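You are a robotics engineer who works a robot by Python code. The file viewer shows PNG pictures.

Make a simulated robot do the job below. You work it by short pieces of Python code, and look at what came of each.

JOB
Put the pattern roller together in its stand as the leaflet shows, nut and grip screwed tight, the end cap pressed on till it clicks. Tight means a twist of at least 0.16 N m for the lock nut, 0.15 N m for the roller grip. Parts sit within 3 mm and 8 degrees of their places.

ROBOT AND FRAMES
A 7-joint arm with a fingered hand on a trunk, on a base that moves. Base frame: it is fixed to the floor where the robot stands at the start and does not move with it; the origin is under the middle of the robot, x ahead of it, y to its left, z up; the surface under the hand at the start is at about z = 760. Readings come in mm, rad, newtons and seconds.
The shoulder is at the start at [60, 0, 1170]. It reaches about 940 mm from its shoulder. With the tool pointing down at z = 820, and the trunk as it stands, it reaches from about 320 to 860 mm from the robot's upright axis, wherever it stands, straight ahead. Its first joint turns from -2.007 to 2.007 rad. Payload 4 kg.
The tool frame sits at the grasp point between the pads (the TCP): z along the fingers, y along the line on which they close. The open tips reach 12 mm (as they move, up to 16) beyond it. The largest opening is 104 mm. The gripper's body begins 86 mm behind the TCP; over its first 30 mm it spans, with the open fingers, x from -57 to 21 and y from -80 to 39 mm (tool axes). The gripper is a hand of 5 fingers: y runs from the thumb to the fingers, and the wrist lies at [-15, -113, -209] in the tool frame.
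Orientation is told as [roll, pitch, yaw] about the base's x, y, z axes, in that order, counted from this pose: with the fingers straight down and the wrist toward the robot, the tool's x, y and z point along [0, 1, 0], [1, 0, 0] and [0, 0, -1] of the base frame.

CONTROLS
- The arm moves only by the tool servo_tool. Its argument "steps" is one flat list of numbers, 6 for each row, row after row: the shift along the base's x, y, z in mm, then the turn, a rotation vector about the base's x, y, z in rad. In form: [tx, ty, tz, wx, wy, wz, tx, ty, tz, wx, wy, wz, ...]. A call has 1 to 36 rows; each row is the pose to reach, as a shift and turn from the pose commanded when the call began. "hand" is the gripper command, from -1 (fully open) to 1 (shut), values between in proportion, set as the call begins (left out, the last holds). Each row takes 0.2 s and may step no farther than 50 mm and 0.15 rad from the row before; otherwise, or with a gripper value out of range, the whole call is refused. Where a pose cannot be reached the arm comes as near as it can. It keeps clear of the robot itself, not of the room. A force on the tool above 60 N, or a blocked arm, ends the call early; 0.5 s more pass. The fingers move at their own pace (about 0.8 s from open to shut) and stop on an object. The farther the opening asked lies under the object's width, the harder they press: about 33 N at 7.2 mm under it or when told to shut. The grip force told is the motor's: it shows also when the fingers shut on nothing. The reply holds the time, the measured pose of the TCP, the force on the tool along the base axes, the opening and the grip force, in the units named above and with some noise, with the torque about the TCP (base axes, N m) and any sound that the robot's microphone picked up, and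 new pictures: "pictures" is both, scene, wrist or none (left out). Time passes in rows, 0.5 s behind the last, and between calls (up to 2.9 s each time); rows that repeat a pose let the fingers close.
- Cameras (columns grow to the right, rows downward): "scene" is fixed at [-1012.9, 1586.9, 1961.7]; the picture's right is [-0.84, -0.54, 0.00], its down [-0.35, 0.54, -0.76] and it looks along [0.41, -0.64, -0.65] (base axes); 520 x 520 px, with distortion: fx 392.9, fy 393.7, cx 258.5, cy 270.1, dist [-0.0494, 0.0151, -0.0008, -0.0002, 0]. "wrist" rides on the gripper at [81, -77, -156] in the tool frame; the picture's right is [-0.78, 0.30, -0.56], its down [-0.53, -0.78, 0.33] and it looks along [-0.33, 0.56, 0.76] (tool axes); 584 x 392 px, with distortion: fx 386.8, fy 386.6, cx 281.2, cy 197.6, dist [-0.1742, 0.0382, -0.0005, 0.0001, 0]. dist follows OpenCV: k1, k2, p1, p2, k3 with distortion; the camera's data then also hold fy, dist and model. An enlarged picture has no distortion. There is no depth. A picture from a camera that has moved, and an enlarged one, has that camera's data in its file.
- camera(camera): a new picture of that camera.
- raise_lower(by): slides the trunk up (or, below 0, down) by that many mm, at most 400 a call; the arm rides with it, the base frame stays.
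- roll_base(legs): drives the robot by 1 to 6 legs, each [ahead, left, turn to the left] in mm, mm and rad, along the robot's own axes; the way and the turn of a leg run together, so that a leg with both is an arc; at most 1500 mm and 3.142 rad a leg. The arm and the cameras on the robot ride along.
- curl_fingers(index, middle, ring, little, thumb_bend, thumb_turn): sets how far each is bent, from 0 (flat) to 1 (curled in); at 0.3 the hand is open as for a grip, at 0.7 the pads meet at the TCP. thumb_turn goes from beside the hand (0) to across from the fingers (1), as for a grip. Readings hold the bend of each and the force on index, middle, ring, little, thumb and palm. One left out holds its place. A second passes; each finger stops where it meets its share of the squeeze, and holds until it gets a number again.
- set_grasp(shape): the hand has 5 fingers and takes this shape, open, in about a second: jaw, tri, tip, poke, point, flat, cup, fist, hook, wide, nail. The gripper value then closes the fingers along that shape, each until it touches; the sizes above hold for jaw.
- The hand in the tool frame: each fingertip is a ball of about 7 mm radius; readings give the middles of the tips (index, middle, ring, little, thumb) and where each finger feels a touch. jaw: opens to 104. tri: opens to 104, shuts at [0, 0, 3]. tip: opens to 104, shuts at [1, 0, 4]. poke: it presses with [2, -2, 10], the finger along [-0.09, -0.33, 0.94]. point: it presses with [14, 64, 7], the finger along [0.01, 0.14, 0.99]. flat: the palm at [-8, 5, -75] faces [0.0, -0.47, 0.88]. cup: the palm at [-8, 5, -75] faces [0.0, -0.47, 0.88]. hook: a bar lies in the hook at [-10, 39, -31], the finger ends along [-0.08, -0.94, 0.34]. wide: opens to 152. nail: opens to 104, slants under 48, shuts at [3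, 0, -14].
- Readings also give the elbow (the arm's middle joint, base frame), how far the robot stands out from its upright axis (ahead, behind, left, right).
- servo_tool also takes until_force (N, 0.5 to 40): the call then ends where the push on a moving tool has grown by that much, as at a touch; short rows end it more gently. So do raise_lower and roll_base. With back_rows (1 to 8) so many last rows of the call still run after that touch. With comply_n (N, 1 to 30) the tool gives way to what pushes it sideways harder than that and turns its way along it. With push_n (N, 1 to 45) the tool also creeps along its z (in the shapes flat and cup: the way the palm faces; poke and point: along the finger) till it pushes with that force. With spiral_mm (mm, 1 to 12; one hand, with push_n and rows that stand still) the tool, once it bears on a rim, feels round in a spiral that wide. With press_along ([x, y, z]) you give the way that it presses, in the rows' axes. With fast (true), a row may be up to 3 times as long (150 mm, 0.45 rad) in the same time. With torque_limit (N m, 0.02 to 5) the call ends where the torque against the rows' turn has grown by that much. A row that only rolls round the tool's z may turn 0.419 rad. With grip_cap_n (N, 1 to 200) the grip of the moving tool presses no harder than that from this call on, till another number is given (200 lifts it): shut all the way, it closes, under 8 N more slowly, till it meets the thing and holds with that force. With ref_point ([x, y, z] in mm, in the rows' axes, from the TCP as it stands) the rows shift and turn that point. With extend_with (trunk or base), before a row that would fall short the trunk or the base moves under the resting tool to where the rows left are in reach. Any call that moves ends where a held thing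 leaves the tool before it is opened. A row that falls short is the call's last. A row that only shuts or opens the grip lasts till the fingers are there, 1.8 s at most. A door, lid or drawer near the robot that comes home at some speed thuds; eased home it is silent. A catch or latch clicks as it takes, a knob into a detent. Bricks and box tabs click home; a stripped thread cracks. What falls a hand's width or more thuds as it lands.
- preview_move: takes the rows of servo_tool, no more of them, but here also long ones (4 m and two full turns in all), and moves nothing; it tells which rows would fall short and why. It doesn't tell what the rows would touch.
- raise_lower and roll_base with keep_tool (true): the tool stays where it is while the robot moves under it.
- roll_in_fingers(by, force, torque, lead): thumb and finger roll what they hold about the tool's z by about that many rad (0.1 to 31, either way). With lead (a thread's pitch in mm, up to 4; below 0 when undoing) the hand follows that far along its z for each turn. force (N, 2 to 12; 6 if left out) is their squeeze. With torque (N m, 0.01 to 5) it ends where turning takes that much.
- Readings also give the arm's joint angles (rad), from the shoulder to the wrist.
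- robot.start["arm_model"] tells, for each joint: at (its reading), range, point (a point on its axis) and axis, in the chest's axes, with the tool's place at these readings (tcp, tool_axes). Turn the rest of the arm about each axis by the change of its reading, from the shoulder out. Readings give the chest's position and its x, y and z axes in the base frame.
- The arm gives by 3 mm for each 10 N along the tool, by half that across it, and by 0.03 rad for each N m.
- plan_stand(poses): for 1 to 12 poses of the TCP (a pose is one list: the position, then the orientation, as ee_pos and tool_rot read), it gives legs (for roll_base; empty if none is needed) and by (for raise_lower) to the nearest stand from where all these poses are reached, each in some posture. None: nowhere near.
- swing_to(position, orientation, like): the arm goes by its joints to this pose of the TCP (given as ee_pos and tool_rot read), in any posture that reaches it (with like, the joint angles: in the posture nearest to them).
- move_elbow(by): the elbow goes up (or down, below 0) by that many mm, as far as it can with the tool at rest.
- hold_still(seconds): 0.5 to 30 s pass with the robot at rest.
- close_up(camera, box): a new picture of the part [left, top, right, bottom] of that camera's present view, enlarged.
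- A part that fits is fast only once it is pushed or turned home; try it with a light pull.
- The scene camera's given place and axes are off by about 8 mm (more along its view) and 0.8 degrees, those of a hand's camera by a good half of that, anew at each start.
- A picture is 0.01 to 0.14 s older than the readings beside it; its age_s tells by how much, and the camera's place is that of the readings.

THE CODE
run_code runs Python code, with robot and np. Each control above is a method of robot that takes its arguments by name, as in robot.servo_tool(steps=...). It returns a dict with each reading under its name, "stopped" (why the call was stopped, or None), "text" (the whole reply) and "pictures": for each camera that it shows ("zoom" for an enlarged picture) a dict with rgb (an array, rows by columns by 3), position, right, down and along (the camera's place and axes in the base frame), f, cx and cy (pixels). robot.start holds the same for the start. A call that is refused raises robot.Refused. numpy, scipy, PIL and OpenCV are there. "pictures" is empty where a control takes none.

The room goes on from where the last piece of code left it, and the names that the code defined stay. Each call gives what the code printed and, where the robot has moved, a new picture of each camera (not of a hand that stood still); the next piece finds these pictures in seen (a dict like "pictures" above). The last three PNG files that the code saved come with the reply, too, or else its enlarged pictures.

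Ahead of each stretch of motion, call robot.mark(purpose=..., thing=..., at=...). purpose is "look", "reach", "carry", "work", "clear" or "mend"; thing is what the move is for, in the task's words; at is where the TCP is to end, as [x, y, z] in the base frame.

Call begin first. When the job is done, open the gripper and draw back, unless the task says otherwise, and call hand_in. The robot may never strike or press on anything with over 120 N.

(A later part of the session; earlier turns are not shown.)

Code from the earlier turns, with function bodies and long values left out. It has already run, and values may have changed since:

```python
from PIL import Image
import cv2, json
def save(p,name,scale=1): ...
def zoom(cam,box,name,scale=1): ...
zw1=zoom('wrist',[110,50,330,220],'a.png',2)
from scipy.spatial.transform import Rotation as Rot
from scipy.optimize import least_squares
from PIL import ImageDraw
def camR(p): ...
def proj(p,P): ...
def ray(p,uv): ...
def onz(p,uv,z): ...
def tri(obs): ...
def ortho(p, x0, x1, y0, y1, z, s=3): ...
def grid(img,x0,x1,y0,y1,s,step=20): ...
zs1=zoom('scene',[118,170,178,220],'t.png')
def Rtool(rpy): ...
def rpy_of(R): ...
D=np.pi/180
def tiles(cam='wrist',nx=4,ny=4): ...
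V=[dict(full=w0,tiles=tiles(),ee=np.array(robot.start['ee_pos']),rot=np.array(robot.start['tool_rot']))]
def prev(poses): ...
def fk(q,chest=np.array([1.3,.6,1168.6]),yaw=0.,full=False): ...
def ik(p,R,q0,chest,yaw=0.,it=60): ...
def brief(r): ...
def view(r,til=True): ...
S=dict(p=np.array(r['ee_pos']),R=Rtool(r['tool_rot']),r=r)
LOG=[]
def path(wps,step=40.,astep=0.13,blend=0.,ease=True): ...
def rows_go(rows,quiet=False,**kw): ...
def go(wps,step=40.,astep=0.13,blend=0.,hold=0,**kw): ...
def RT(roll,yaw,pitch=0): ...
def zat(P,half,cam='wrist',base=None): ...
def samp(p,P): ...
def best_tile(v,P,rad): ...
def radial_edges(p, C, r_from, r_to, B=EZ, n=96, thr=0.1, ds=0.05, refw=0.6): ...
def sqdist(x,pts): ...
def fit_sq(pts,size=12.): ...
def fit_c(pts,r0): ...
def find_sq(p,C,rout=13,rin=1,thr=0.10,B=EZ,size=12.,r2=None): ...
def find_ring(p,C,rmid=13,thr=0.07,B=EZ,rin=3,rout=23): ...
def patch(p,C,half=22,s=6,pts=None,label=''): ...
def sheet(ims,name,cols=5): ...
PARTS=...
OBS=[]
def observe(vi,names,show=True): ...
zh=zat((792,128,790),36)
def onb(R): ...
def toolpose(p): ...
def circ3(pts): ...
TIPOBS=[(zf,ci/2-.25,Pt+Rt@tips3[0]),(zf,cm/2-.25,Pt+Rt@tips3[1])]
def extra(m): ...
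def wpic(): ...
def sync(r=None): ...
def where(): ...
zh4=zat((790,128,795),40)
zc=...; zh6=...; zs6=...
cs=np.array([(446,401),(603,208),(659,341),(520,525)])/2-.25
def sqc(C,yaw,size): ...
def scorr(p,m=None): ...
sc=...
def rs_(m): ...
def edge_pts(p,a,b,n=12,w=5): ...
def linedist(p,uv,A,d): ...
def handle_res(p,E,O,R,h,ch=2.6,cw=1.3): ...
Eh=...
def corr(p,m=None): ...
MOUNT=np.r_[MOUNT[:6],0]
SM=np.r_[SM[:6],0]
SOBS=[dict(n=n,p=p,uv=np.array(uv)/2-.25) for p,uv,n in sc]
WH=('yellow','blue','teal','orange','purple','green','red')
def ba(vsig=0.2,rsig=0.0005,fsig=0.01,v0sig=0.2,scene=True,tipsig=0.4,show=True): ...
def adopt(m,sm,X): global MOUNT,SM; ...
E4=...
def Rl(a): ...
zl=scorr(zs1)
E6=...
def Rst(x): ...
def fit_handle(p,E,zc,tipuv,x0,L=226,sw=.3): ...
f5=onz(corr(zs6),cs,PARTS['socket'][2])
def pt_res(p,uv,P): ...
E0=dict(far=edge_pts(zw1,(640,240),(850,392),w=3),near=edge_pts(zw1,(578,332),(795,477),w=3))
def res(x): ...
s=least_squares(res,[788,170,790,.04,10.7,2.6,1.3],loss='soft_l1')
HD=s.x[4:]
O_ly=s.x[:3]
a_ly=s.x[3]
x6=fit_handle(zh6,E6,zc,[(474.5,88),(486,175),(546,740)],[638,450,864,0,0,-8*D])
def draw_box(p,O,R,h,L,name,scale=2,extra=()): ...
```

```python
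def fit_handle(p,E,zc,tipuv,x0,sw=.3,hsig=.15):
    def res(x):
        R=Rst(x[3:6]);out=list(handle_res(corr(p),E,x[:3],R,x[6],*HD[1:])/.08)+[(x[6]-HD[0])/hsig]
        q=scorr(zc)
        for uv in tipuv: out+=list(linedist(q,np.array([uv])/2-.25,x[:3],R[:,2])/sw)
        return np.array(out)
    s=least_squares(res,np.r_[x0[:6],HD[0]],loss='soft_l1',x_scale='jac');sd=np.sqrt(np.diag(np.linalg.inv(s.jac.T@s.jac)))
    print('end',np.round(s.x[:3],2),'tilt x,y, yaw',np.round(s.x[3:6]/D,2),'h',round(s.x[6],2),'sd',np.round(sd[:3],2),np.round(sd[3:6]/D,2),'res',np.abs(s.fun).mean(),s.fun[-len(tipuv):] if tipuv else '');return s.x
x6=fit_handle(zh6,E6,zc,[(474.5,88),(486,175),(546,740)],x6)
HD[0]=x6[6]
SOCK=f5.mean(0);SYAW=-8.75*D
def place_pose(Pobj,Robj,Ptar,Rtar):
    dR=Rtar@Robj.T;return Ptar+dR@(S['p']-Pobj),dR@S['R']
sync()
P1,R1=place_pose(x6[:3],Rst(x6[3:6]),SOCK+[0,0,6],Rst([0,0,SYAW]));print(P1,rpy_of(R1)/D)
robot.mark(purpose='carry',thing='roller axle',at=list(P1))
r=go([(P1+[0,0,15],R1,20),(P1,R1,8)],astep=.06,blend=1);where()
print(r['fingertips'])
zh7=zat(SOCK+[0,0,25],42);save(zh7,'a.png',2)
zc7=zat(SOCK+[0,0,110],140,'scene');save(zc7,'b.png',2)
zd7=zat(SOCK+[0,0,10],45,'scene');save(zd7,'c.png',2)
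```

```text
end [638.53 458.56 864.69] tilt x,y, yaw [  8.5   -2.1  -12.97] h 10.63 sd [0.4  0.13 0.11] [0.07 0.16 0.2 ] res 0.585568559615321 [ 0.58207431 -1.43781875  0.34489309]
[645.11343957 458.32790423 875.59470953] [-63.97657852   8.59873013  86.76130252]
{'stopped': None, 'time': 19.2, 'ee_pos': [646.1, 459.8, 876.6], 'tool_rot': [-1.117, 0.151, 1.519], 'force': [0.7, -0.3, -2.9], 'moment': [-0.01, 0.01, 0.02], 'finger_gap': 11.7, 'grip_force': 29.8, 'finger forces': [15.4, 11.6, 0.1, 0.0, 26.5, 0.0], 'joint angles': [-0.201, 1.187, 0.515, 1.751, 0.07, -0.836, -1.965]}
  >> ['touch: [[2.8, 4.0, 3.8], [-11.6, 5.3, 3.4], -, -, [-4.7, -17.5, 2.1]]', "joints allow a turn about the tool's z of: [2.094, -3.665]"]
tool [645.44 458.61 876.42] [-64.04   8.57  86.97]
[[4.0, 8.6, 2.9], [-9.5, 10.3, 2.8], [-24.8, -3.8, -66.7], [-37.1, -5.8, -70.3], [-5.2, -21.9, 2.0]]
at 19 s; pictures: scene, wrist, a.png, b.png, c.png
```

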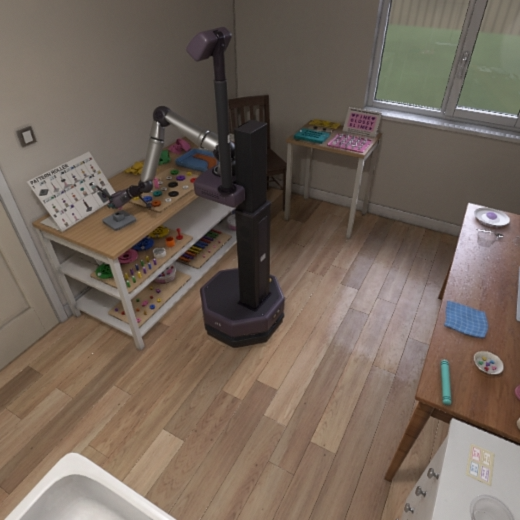

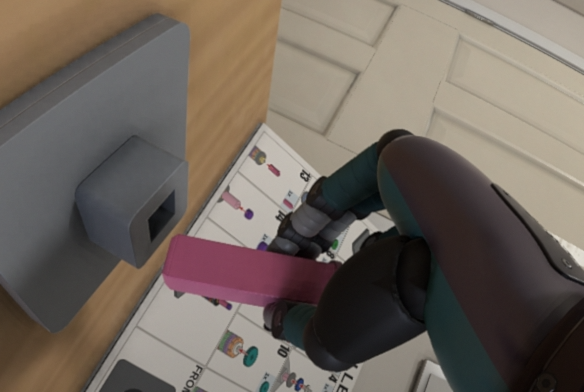

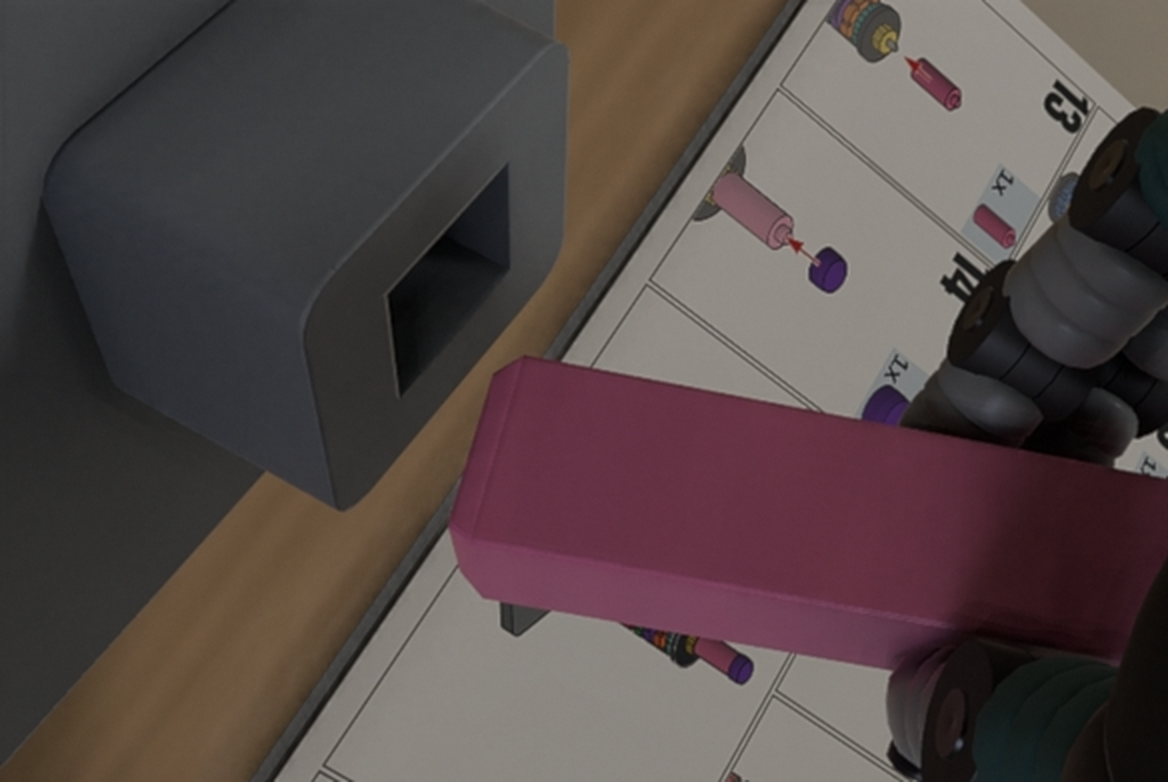

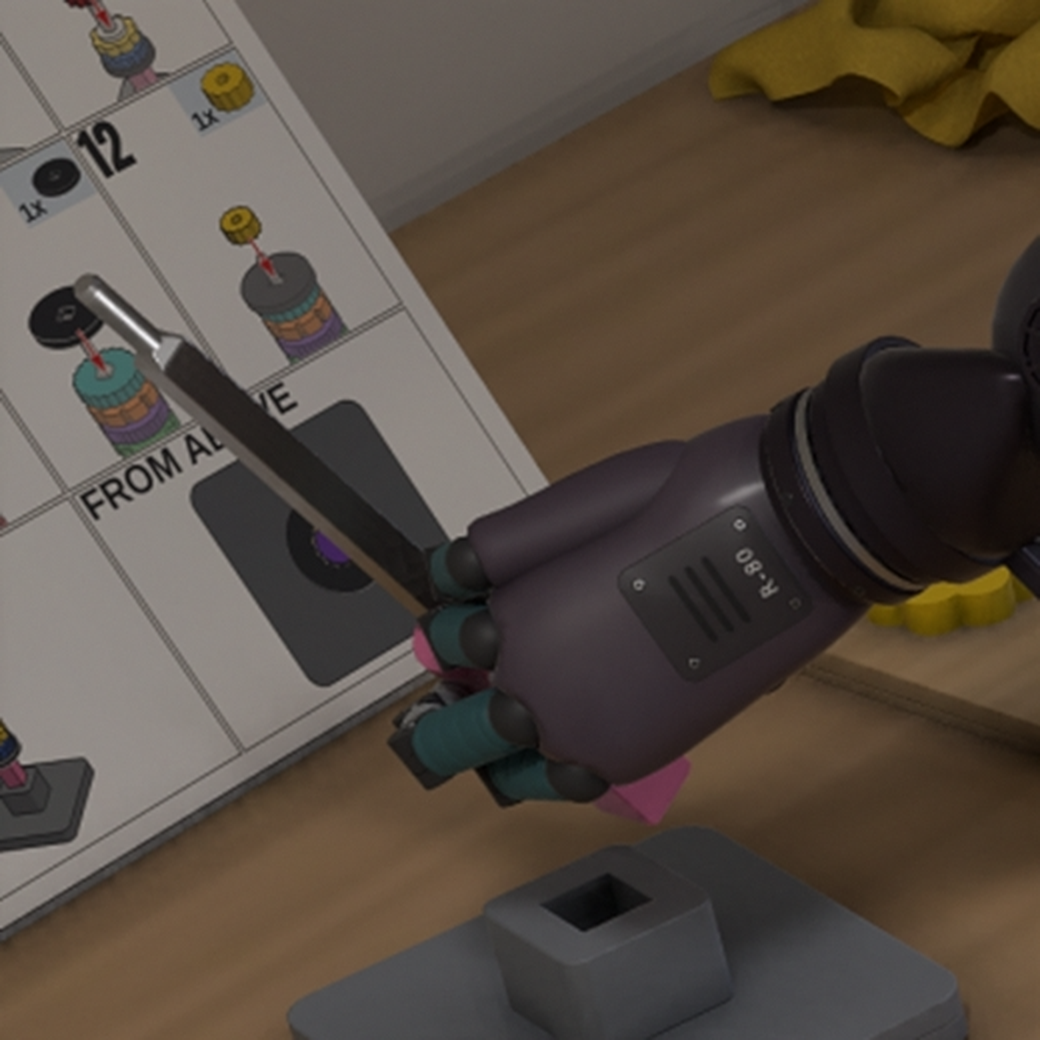

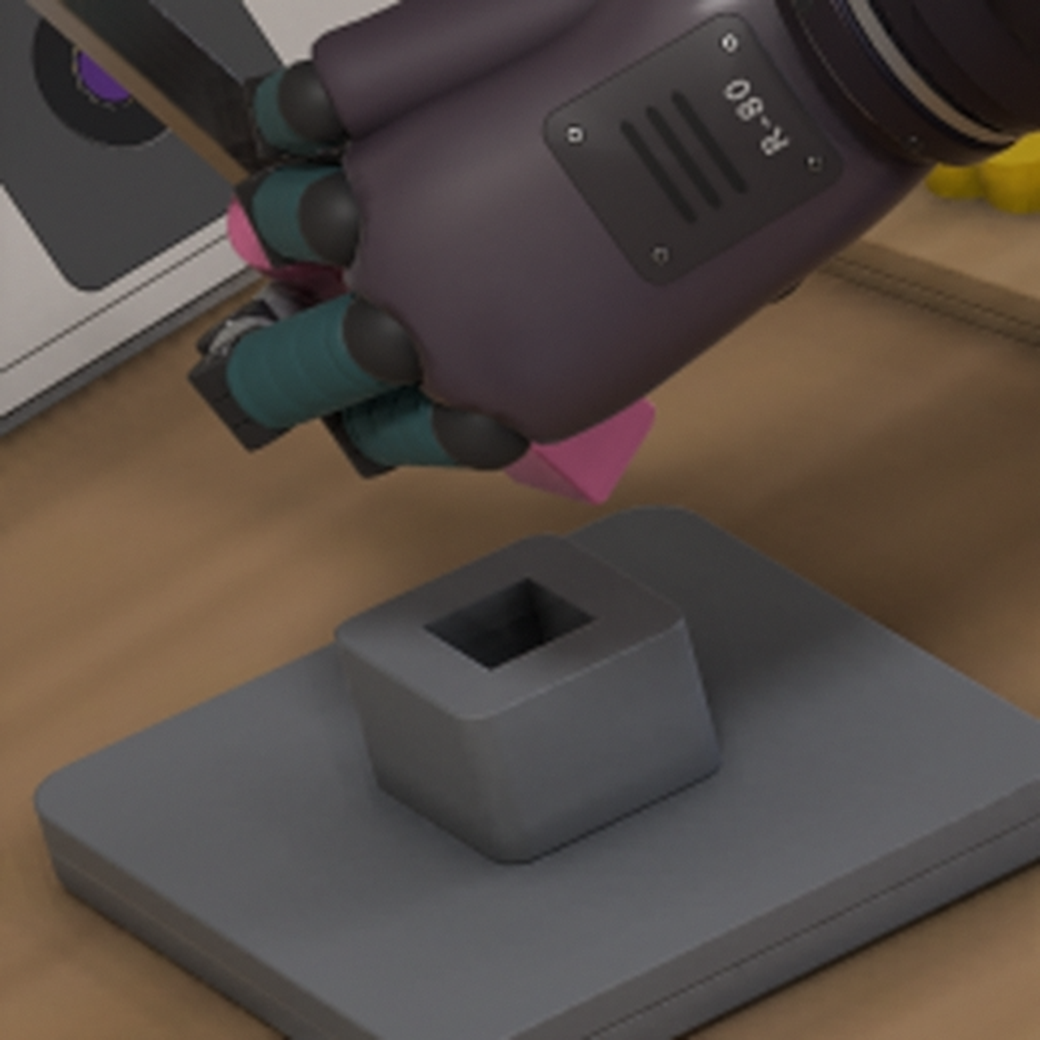

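```python
E7=dict(far=edge_pts(zh7,(525,356),(860,418)),mid=edge_pts(zh7,(475,537),(950,622),w=4),near=edge_pts(zh7,(485,598),(890,668)),pts=[((525,356),(1,1,0)),((493,373),(1,1,1)),((449,524),(1,-1,1)),((485,598),(-1,-1,0))])
x7=fit_handle(zh7,E7,zc7,[(86,287),(166,358)],[630,435,822,-.35,.2,-8*D],hsig=.03)
draw_box(corr(zh7),x7[:3],Rst(x7[3:6]),HD[0],80,'a.png');draw_box(scorr(zc7),x7[:3],Rst(x7[3:6]),HD[0],80,'b.png')
sync()
def in_tool(x,P,R): return R.T@(x[:3]-P),R.T@Rst(x[3:6])
for x,p in ((x6,zh6),(x7,zh7)):
    o,Rr=in_tool(x,*toolpose(p));print(np.round(o,1),np.round(Rr.T,3))
print([ (l['force'],l['moment']) for l in LOG])
```

```text
end [639.69 432.67 825.24] tilt x,y, yaw [-23.02  15.27  -7.29] h 10.7 sd [2.18 0.57 0.6 ] [0.21 0.76 0.42] res 3.0703608211909796 [4.91426223 0.52533374]
[54.3  3.  25.6] [[ 0.424  0.095 -0.901]
 [-0.176  0.984  0.021]
 [-0.889 -0.15  -0.434]]
[ 50.9 -18.3  19.9] [[ 0.228  0.033 -0.973]
 [ 0.252  0.963  0.092]
 [-0.94   0.267 -0.212]]
[([0.4, 0.0, -0.1], [-0.02, 0.03, -0.03]), ([0.1, 0.3, 0.3], [0.03, -0.02, 0.0]), ([0.1, 0.0, -0.4], [-0.03, -0.02, 0.0]), ([0.5, 0.4, 0.5], [-0.01, 0.0, 0.01]), ([0.1, -0.8, -1.7], [0.07, -0.01, 0.0]), ([0.7, -0.3, -2.9], [-0.01, 0.01, 0.02])]
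at 19 s; pictures: a.png, b.png
```

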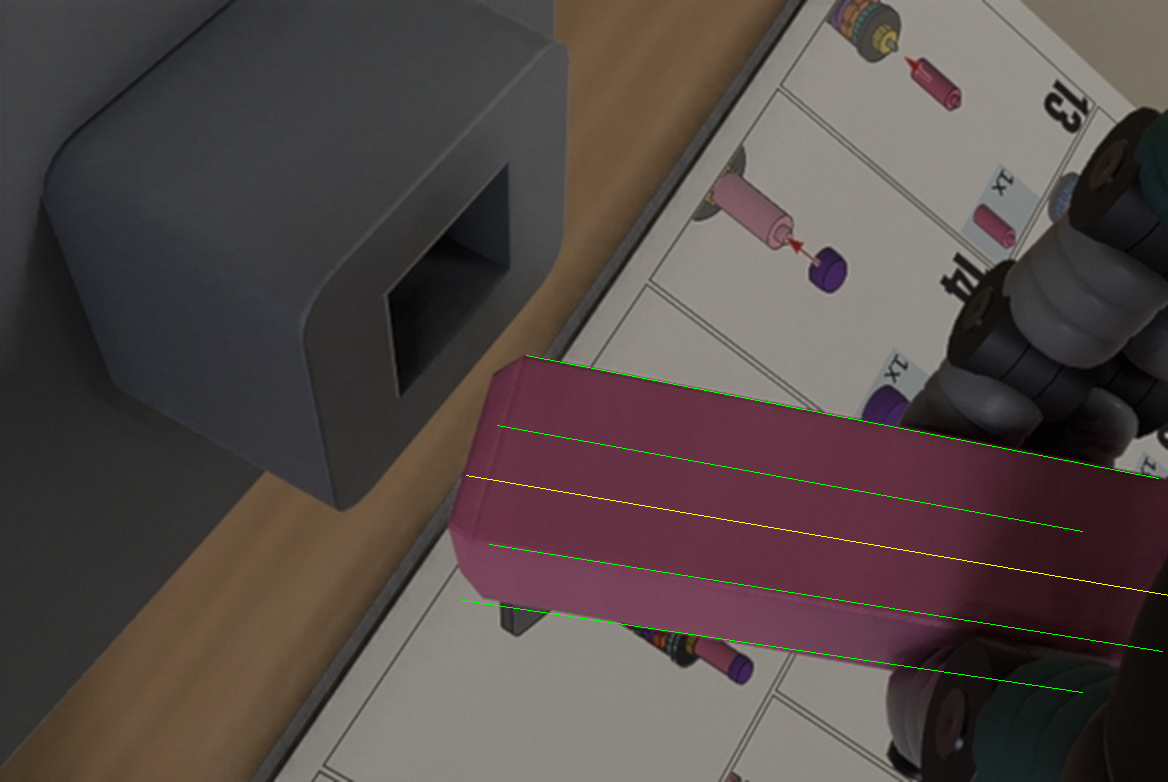

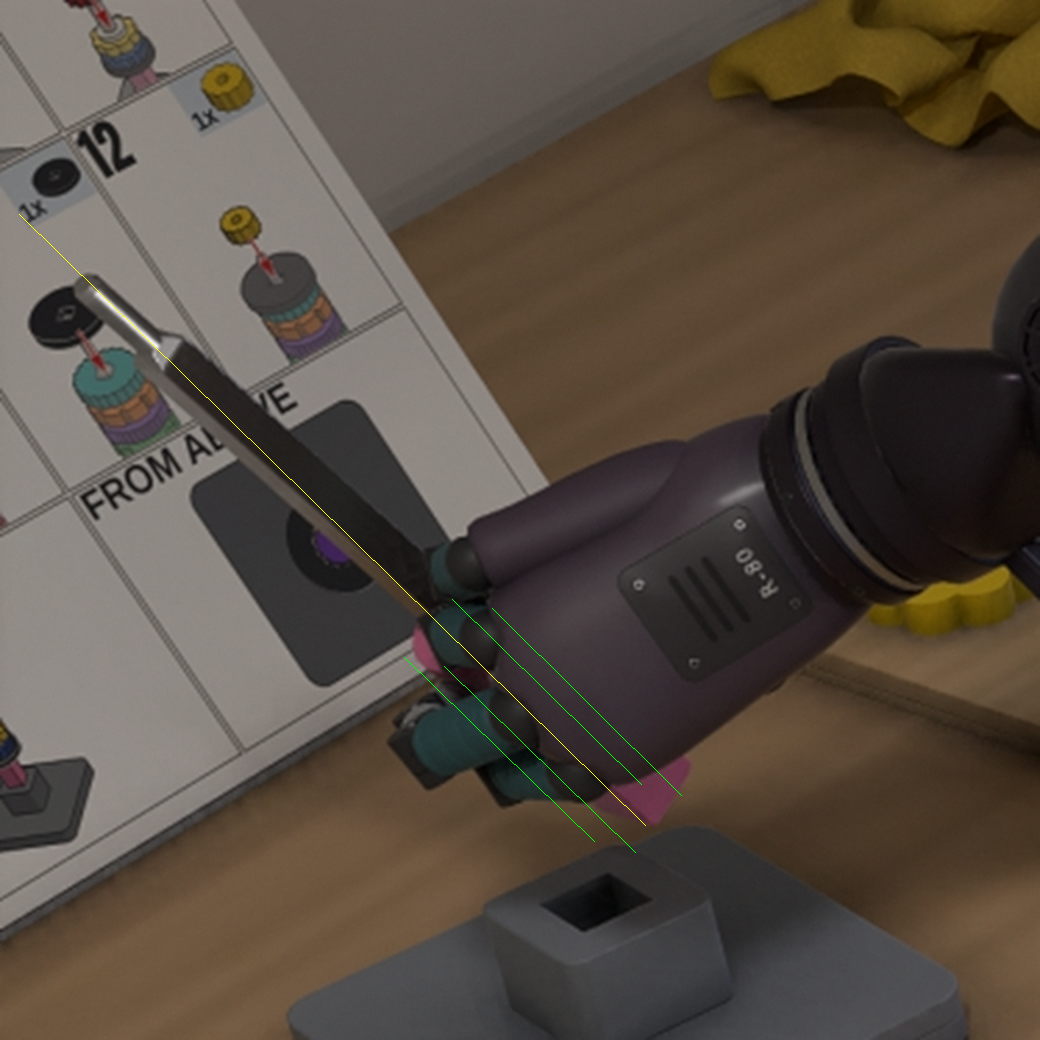

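```python
zh8=zat(SOCK+[0,0,25],42);save(zh8,'a.png',2)
zc8=zat(SOCK+[0,0,110],140,'scene');save(zc8,'b.png',2)
print(np.abs(zh8['rgb'].astype(float)-zh7['rgb']).mean(),np.abs(zc8['rgb'].astype(float)-zc7['rgb']).mean())
z=zat(S['p']+[0,0,10],40);save(z,'c.png',2)
```

```text
9.429779922689743 0.7983431952662722
at 19 s; pictures: a.png, b.png, c.png
```

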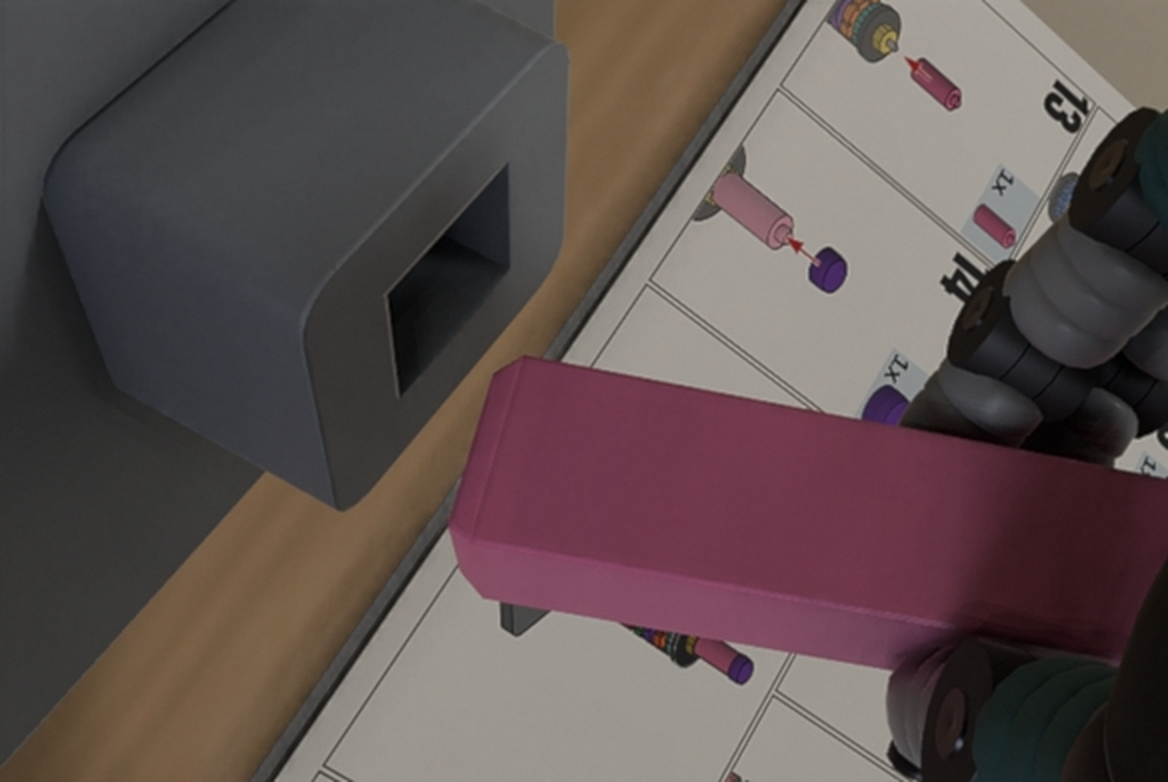

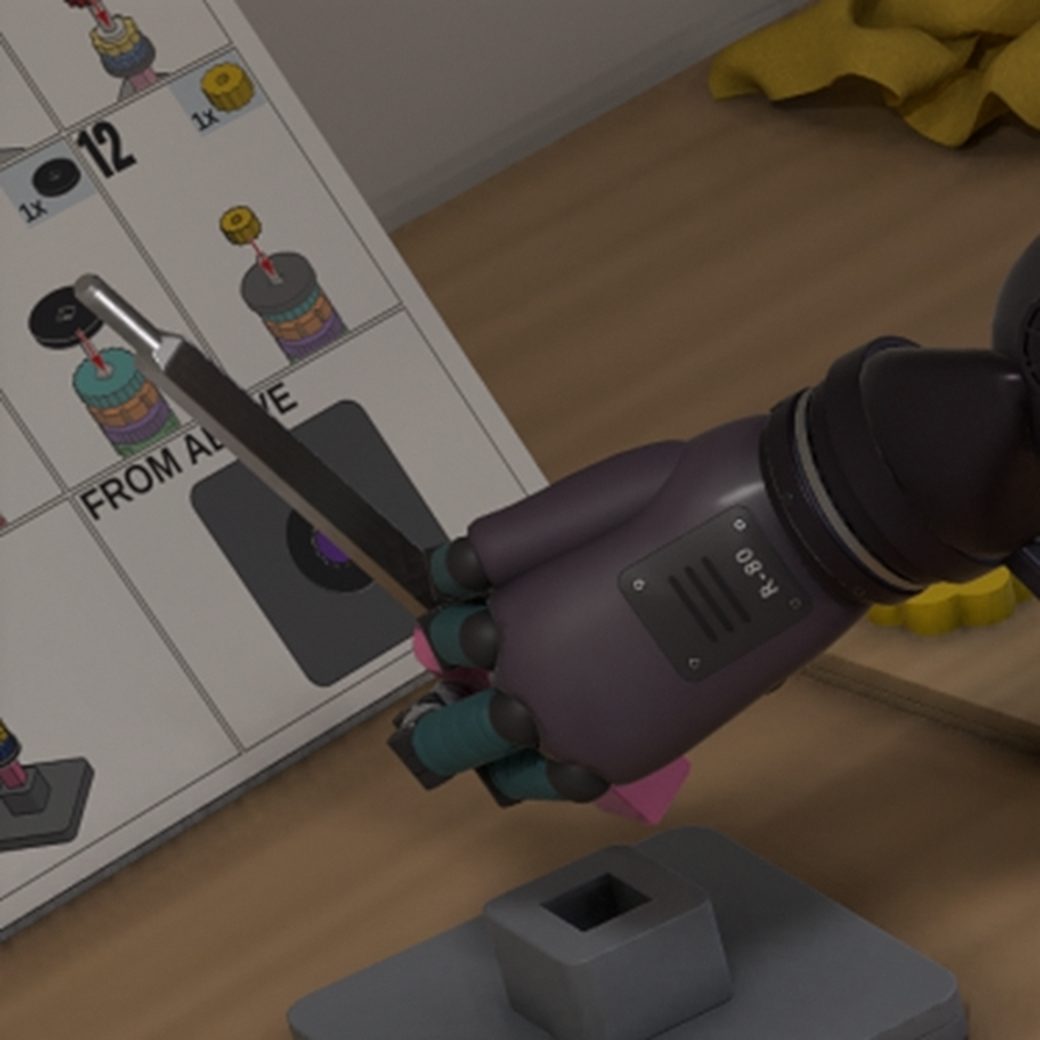

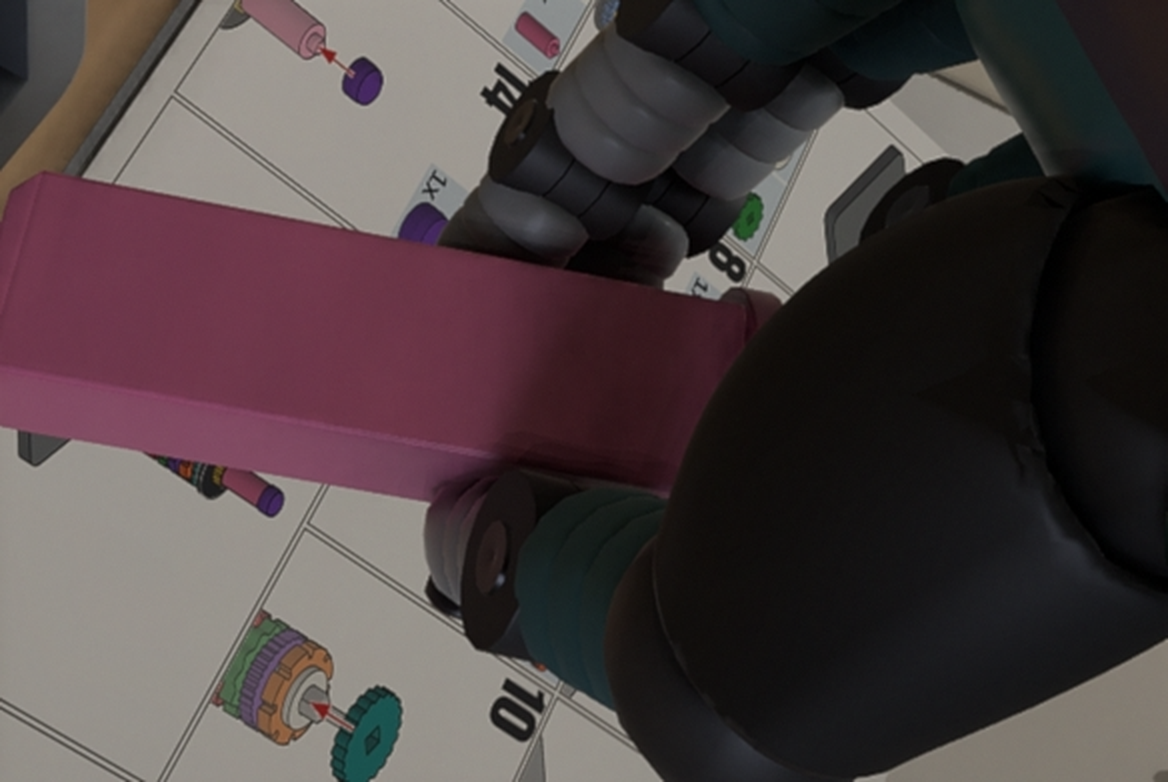

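```python
d=ray(scorr(zc),np.array((474.5,90))/2-.25);ax=Rst(x6[3:6])[:,2];print('L from hover',np.linalg.lstsq(np.c_[ax,-d],scorr(zc)['position']-x6[:3],rcond=None)[0][0])
def fit_handle(p,E,zc,tip,x0,L=236.5,hsig=.03,lines=()):
    def res(x):
        R=Rst(x[3:6]);out=list(handle_res(corr(p),E,x[:3],R,x[6],*HD[1:])/.08)+[(x[6]-HD[0])/hsig]
        if tip is not None: out+=list(pt_res(scorr(zc),tip,x[:3]+R[:,2]*L)/.5)
        for uv in lines: out+=list(linedist(scorr(zc),np.array([uv])/2-.25,x[:3],R[:,2])/.3)
        return np.array(out)
    s=least_squares(res,np.r_[x0[:6],HD[0]],x_scale=[1,1,1,.01,.01,.01,.1])
    s=least_squares(res,s.x,loss='soft_l1',x_scale=[1,1,1,.01,.01,.01,.1]);sd=np.sqrt(np.diag(np.linalg.inv(s.jac.T@s.jac)))
    print('end',np.round(s.x[:3],2),'tilt x,y, yaw',np.round(s.x[3:6]/D,2),'h',round(s.x[6],2),'sd',np.round(sd[:3],2),np.round(sd[3:6]/D,2),'res',np.abs(s.fun).mean(),np.round(s.fun[-3:],1));return s.x
x7=fit_handle(zh7,E7,zc7,None,x7)
x7=fit_handle(zh7,E7,zc7,(86,287),x7)
draw_box(corr(zh7),x7[:3],Rst(x7[3:6]),HD[0],80,'a.png');draw_box(scorr(zc7),x7[:3],Rst(x7[3:6]),HD[0],80,'b.png')
for x,p in ((x6,zh6),(x7,zh7)):
    o,Rr=in_tool(x,*toolpose(p));print(np.round(o,1),np.round(Rr.T,3))
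cs7=np.array([(386,295),(509,162),(510,269),(399,397)])/2-.25
f7=onz(corr(zh7),cs7,SOCK[2]);print(f7.mean(0),SOCK,np.linalg.norm(f7-np.roll(f7,1,0),axis=1))
```

```text
L from hover 234.89376818168697
end [643.6  434.31 825.11] tilt x,y, yaw [-19.18   2.31  -2.2 ] h 10.62 sd [0.69 0.18 0.2 ] [0.18 0.49 0.25] res 0.8452220626566666 [-0.2 -1.7 -0.2]
end [643.63 434.24 825.04] tilt x,y, yaw [-19.59   3.32  -2.64] h 10.64 sd [0.77 0.21 0.22] [0.22 0.67 0.32] res 2.7136320690637876 [-34.5 -18.9 -41.1]
[54.3  3.  25.6] [[ 0.424  0.095 -0.901]
 [-0.176  0.984  0.021]
 [-0.889 -0.15  -0.434]]
[ 49.2 -16.5  23.4] [[ 0.401 -0.016 -0.916]
 [ 0.184  0.981  0.064]
 [-0.898  0.194 -0.396]]
[641.11129684 452.08673783 809.80488248] [643.93048255 452.36458259 809.80488248] [21.95391565 22.56034987 21.95251644 22.34471594]
at 19 s; pictures: a.png, b.png
```

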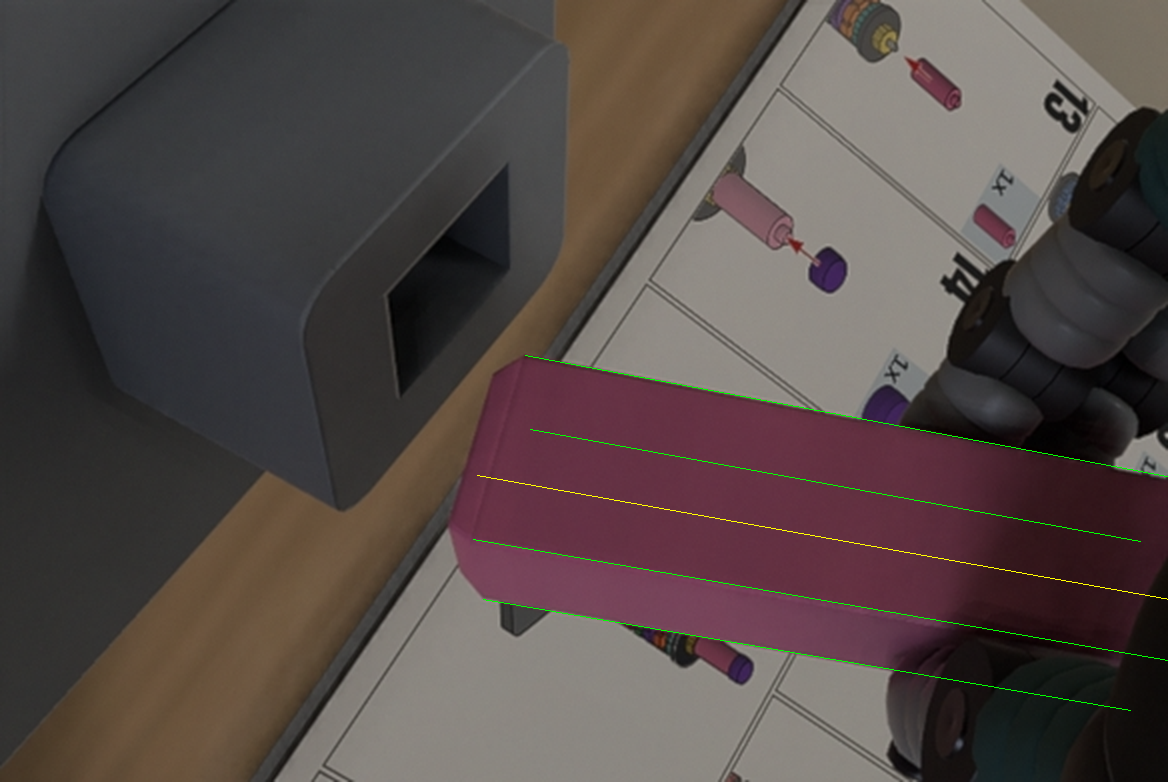

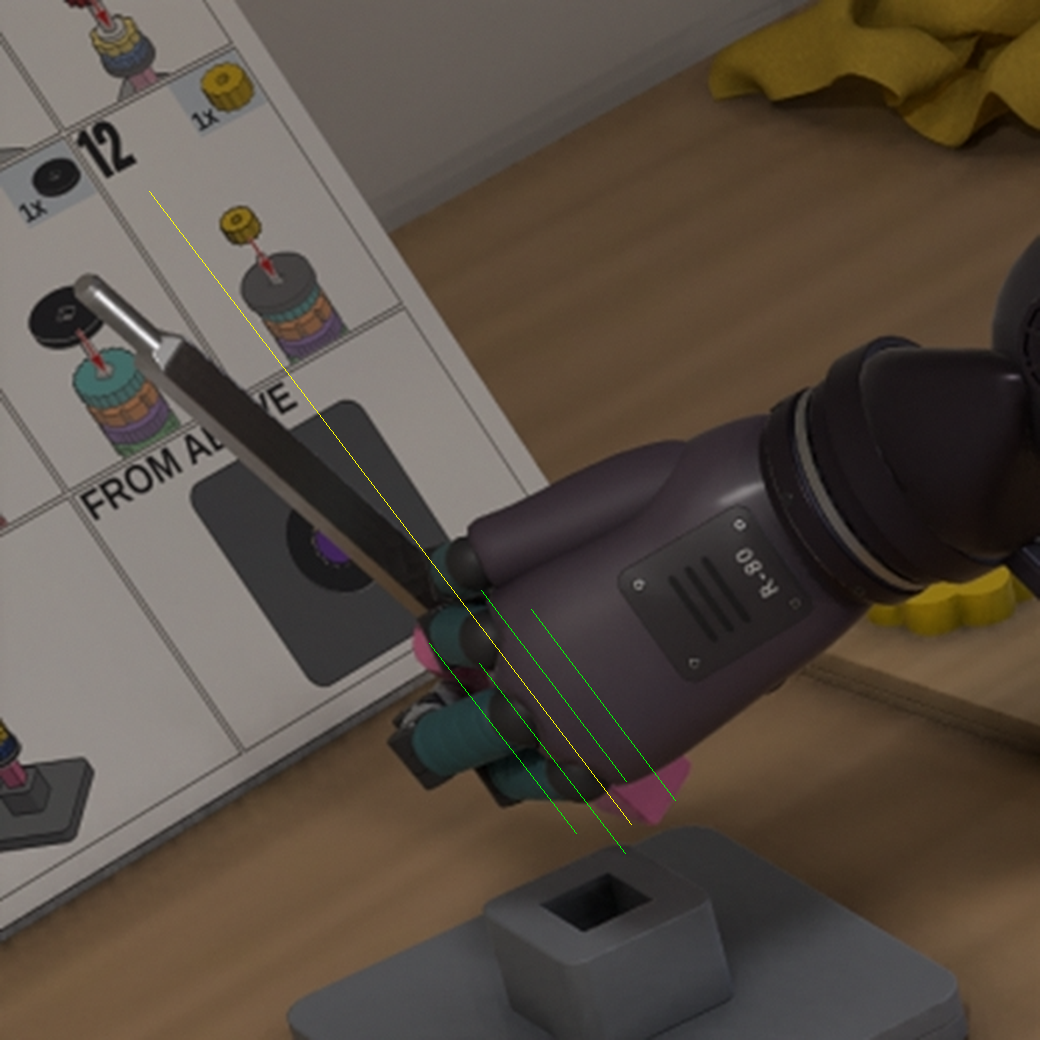

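```python
print(zh7['age_s'],zc7['age_s'])
robot.mark(purpose='mend',thing='roller axle',at=list(S['p']))
r=robot.hold_still(seconds=0.5);print(r['text'])
zh8=zat(SOCK+[0,0,25],42);save(zh8,'a.png',2)
zc8=zat(SOCK+[0,0,110],140,'scene');save(zc8,'b.png',2);print(zh8['age_s'],zc8['age_s'])
```

```text
0.038 0.109
time: 19.7
ee_pos: [646.2, 459.8, 876.7]
tool_rot: [-1.117, 0.149, 1.519]
force: [-0.7, 1.0, -2.1]
mean force: [-0.09, 0.11, -2.05]
moment: [0.03, 0.02, 0.03]
finger_gap: 11.4
grip_force: 30.5
shape: tri
bend: [0.68, 0.71, 1.0, 1.0, 0.57, 0.99]
finger forces: [16.9, 9.9, 0.0, 0.0, 27.0, 0.1]
fingertips: [[4.7, 10.4, 4.2], [-10.7, 5.7, 1.7], [-24.8, -3.8, -66.7], [-37.1, -5.8, -70.3], [3.7, -21.4, 3.1]]
touch: [[5.8, 6.1, 4.7], [-9.8, 1.4, 2.1], -, -, [3.0, -17.5, 2.0]]
joint angles: [-0.199, 1.187, 0.517, 1.751, 0.068, -0.836, -1.963]
elbow: [437.2, 193.8, 1299.1]
trunk travel left (down, up): [-750.0, 240.0]
robot x, y, heading: [64.5, 128.2, 0.002]
stands out: [604.0, 276.0, 384.0, 276.0]
chest position: [62.2, 132.1, 1170.3]
chest axes: [[1.0, 0.0, -0.0019], [0.0, 1.0, -0.0015], [0.0019, 0.0015, 1.0]]
0.046 0.084
at 20 s; pictures: scene, wrist, a.png, b.png
```

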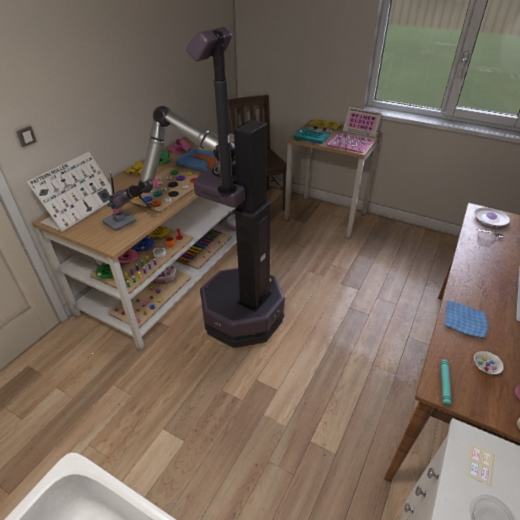

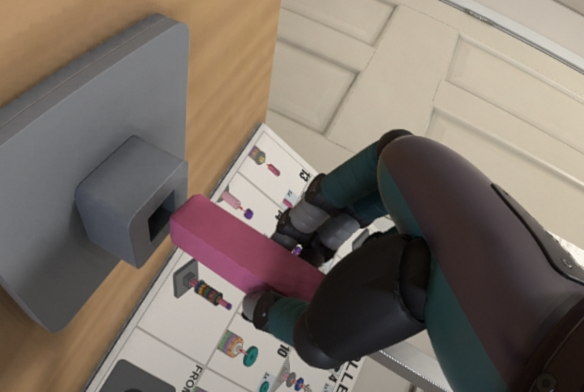

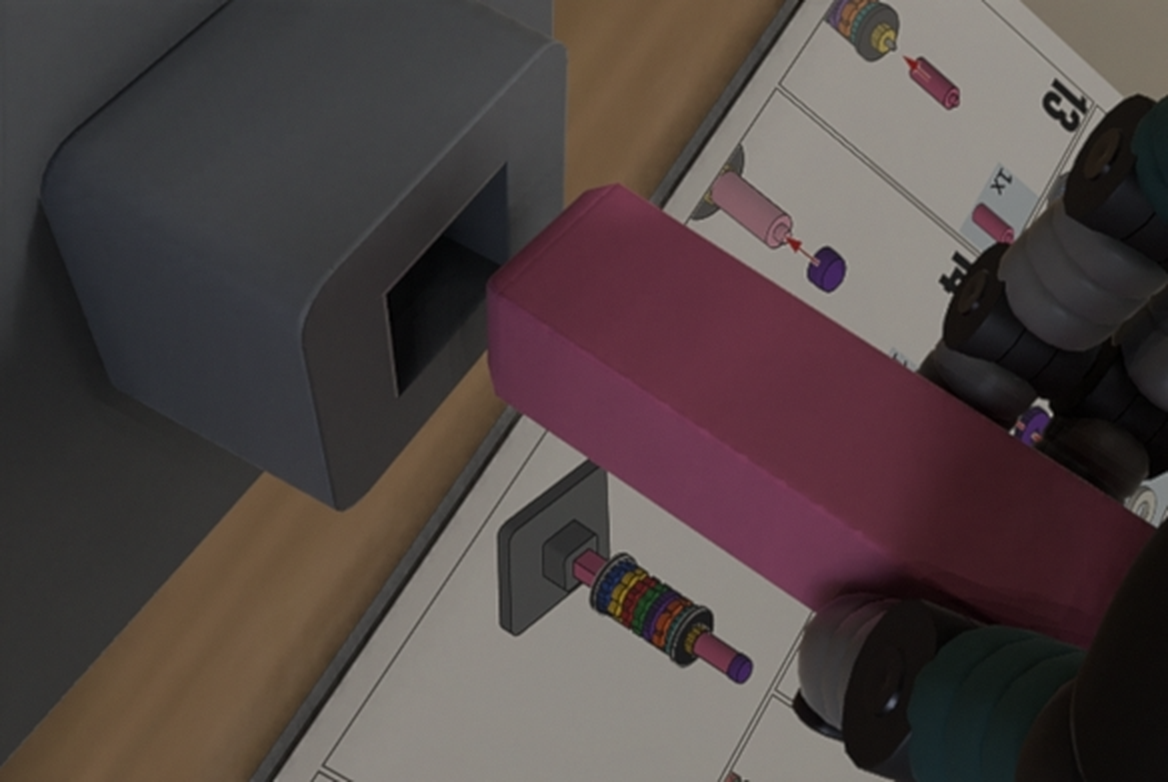

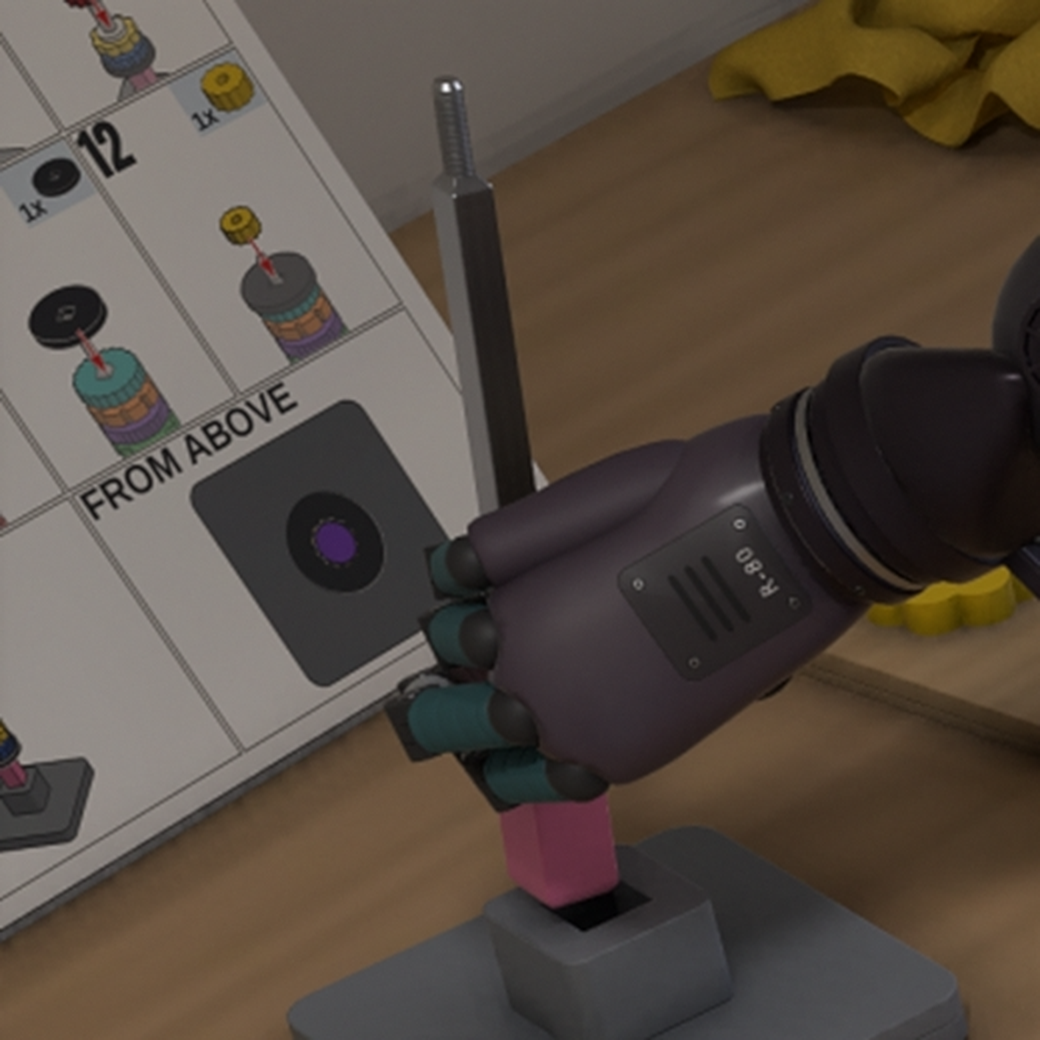

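```python
def handle_angle():
    p=robot.camera(camera='wrist')['pictures']['wrist'];im=p['rgb'].astype(int)
    m=(im[...,0]>im[...,1]*1.6)&(im[...,2]>im[...,1]*1.1)&(im[...,0]>50)
    n,lab,st,ce=cv2.connectedComponentsWithStats(m.astype(np.uint8));k=1+st[1:,4].argmax()
    yy,xx=np.nonzero(lab==k);c=np.cov(xx,yy);return round(np.degrees(.5*np.arctan2(2*c[0,1],c[0,0]-c[1,1])),1),xx.min(),round(ce[k][1],1),p['age_s']
print(handle_angle())
for i in range(3):
    r=robot.hold_still(seconds=0.5);t=np.array(r['fingertips']);print(r['time'],t[[0,1,4]].tolist(),r['finger forces'],r['bend'],handle_angle())
zh8=zat(SOCK+[0,0,25],42);save(zh8,'a.png',2)
zc8=zat(SOCK+[0,0,110],140,'scene');save(zc8,'b.png',2);print(zh8['age_s'],zc8['age_s'])
```

```text
(np.float64(27.8), np.int64(170), np.float64(250.4), 0.046)
20.2 [[5.9, 9.2, 3.6], [-9.8, 9.1, 3.2], [0.2, -20.9, 1.9]] [15.3, 12.7, 0.0, 0.0, 27.7, 0.0] [0.69, 0.7, 1.0, 1.0, 0.58, 1.0] (np.float64(18.7), np.int64(162), np.float64(257.5), 0.021)
20.7 [[5.8, 7.8, 2.4], [-7.4, 10.8, 3.2], [-4.4, -20.8, 1.2]] [14.0, 15.6, 0.1, 0.0, 28.9, 0.0] [0.7, 0.68, 1.0, 1.0, 0.58, 1.0] (np.float64(9.9), np.int64(158), np.float64(266.5), 0.03)
21.2 [[7.9, 6.3, 3.2], [-6.7, 11.1, 4.0], [-5.1, -20.9, 1.9]] [13.4, 15.7, 0.0, 0.0, 28.4, 0.1] [0.7, 0.67, 1.0, 1.0, 0.58, 1.0] (np.float64(5.4), np.int64(157), np.float64(270.6), 0.039)
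0.039 0.076
at 21 s; pictures: scene, wrist, a.png, b.png
```

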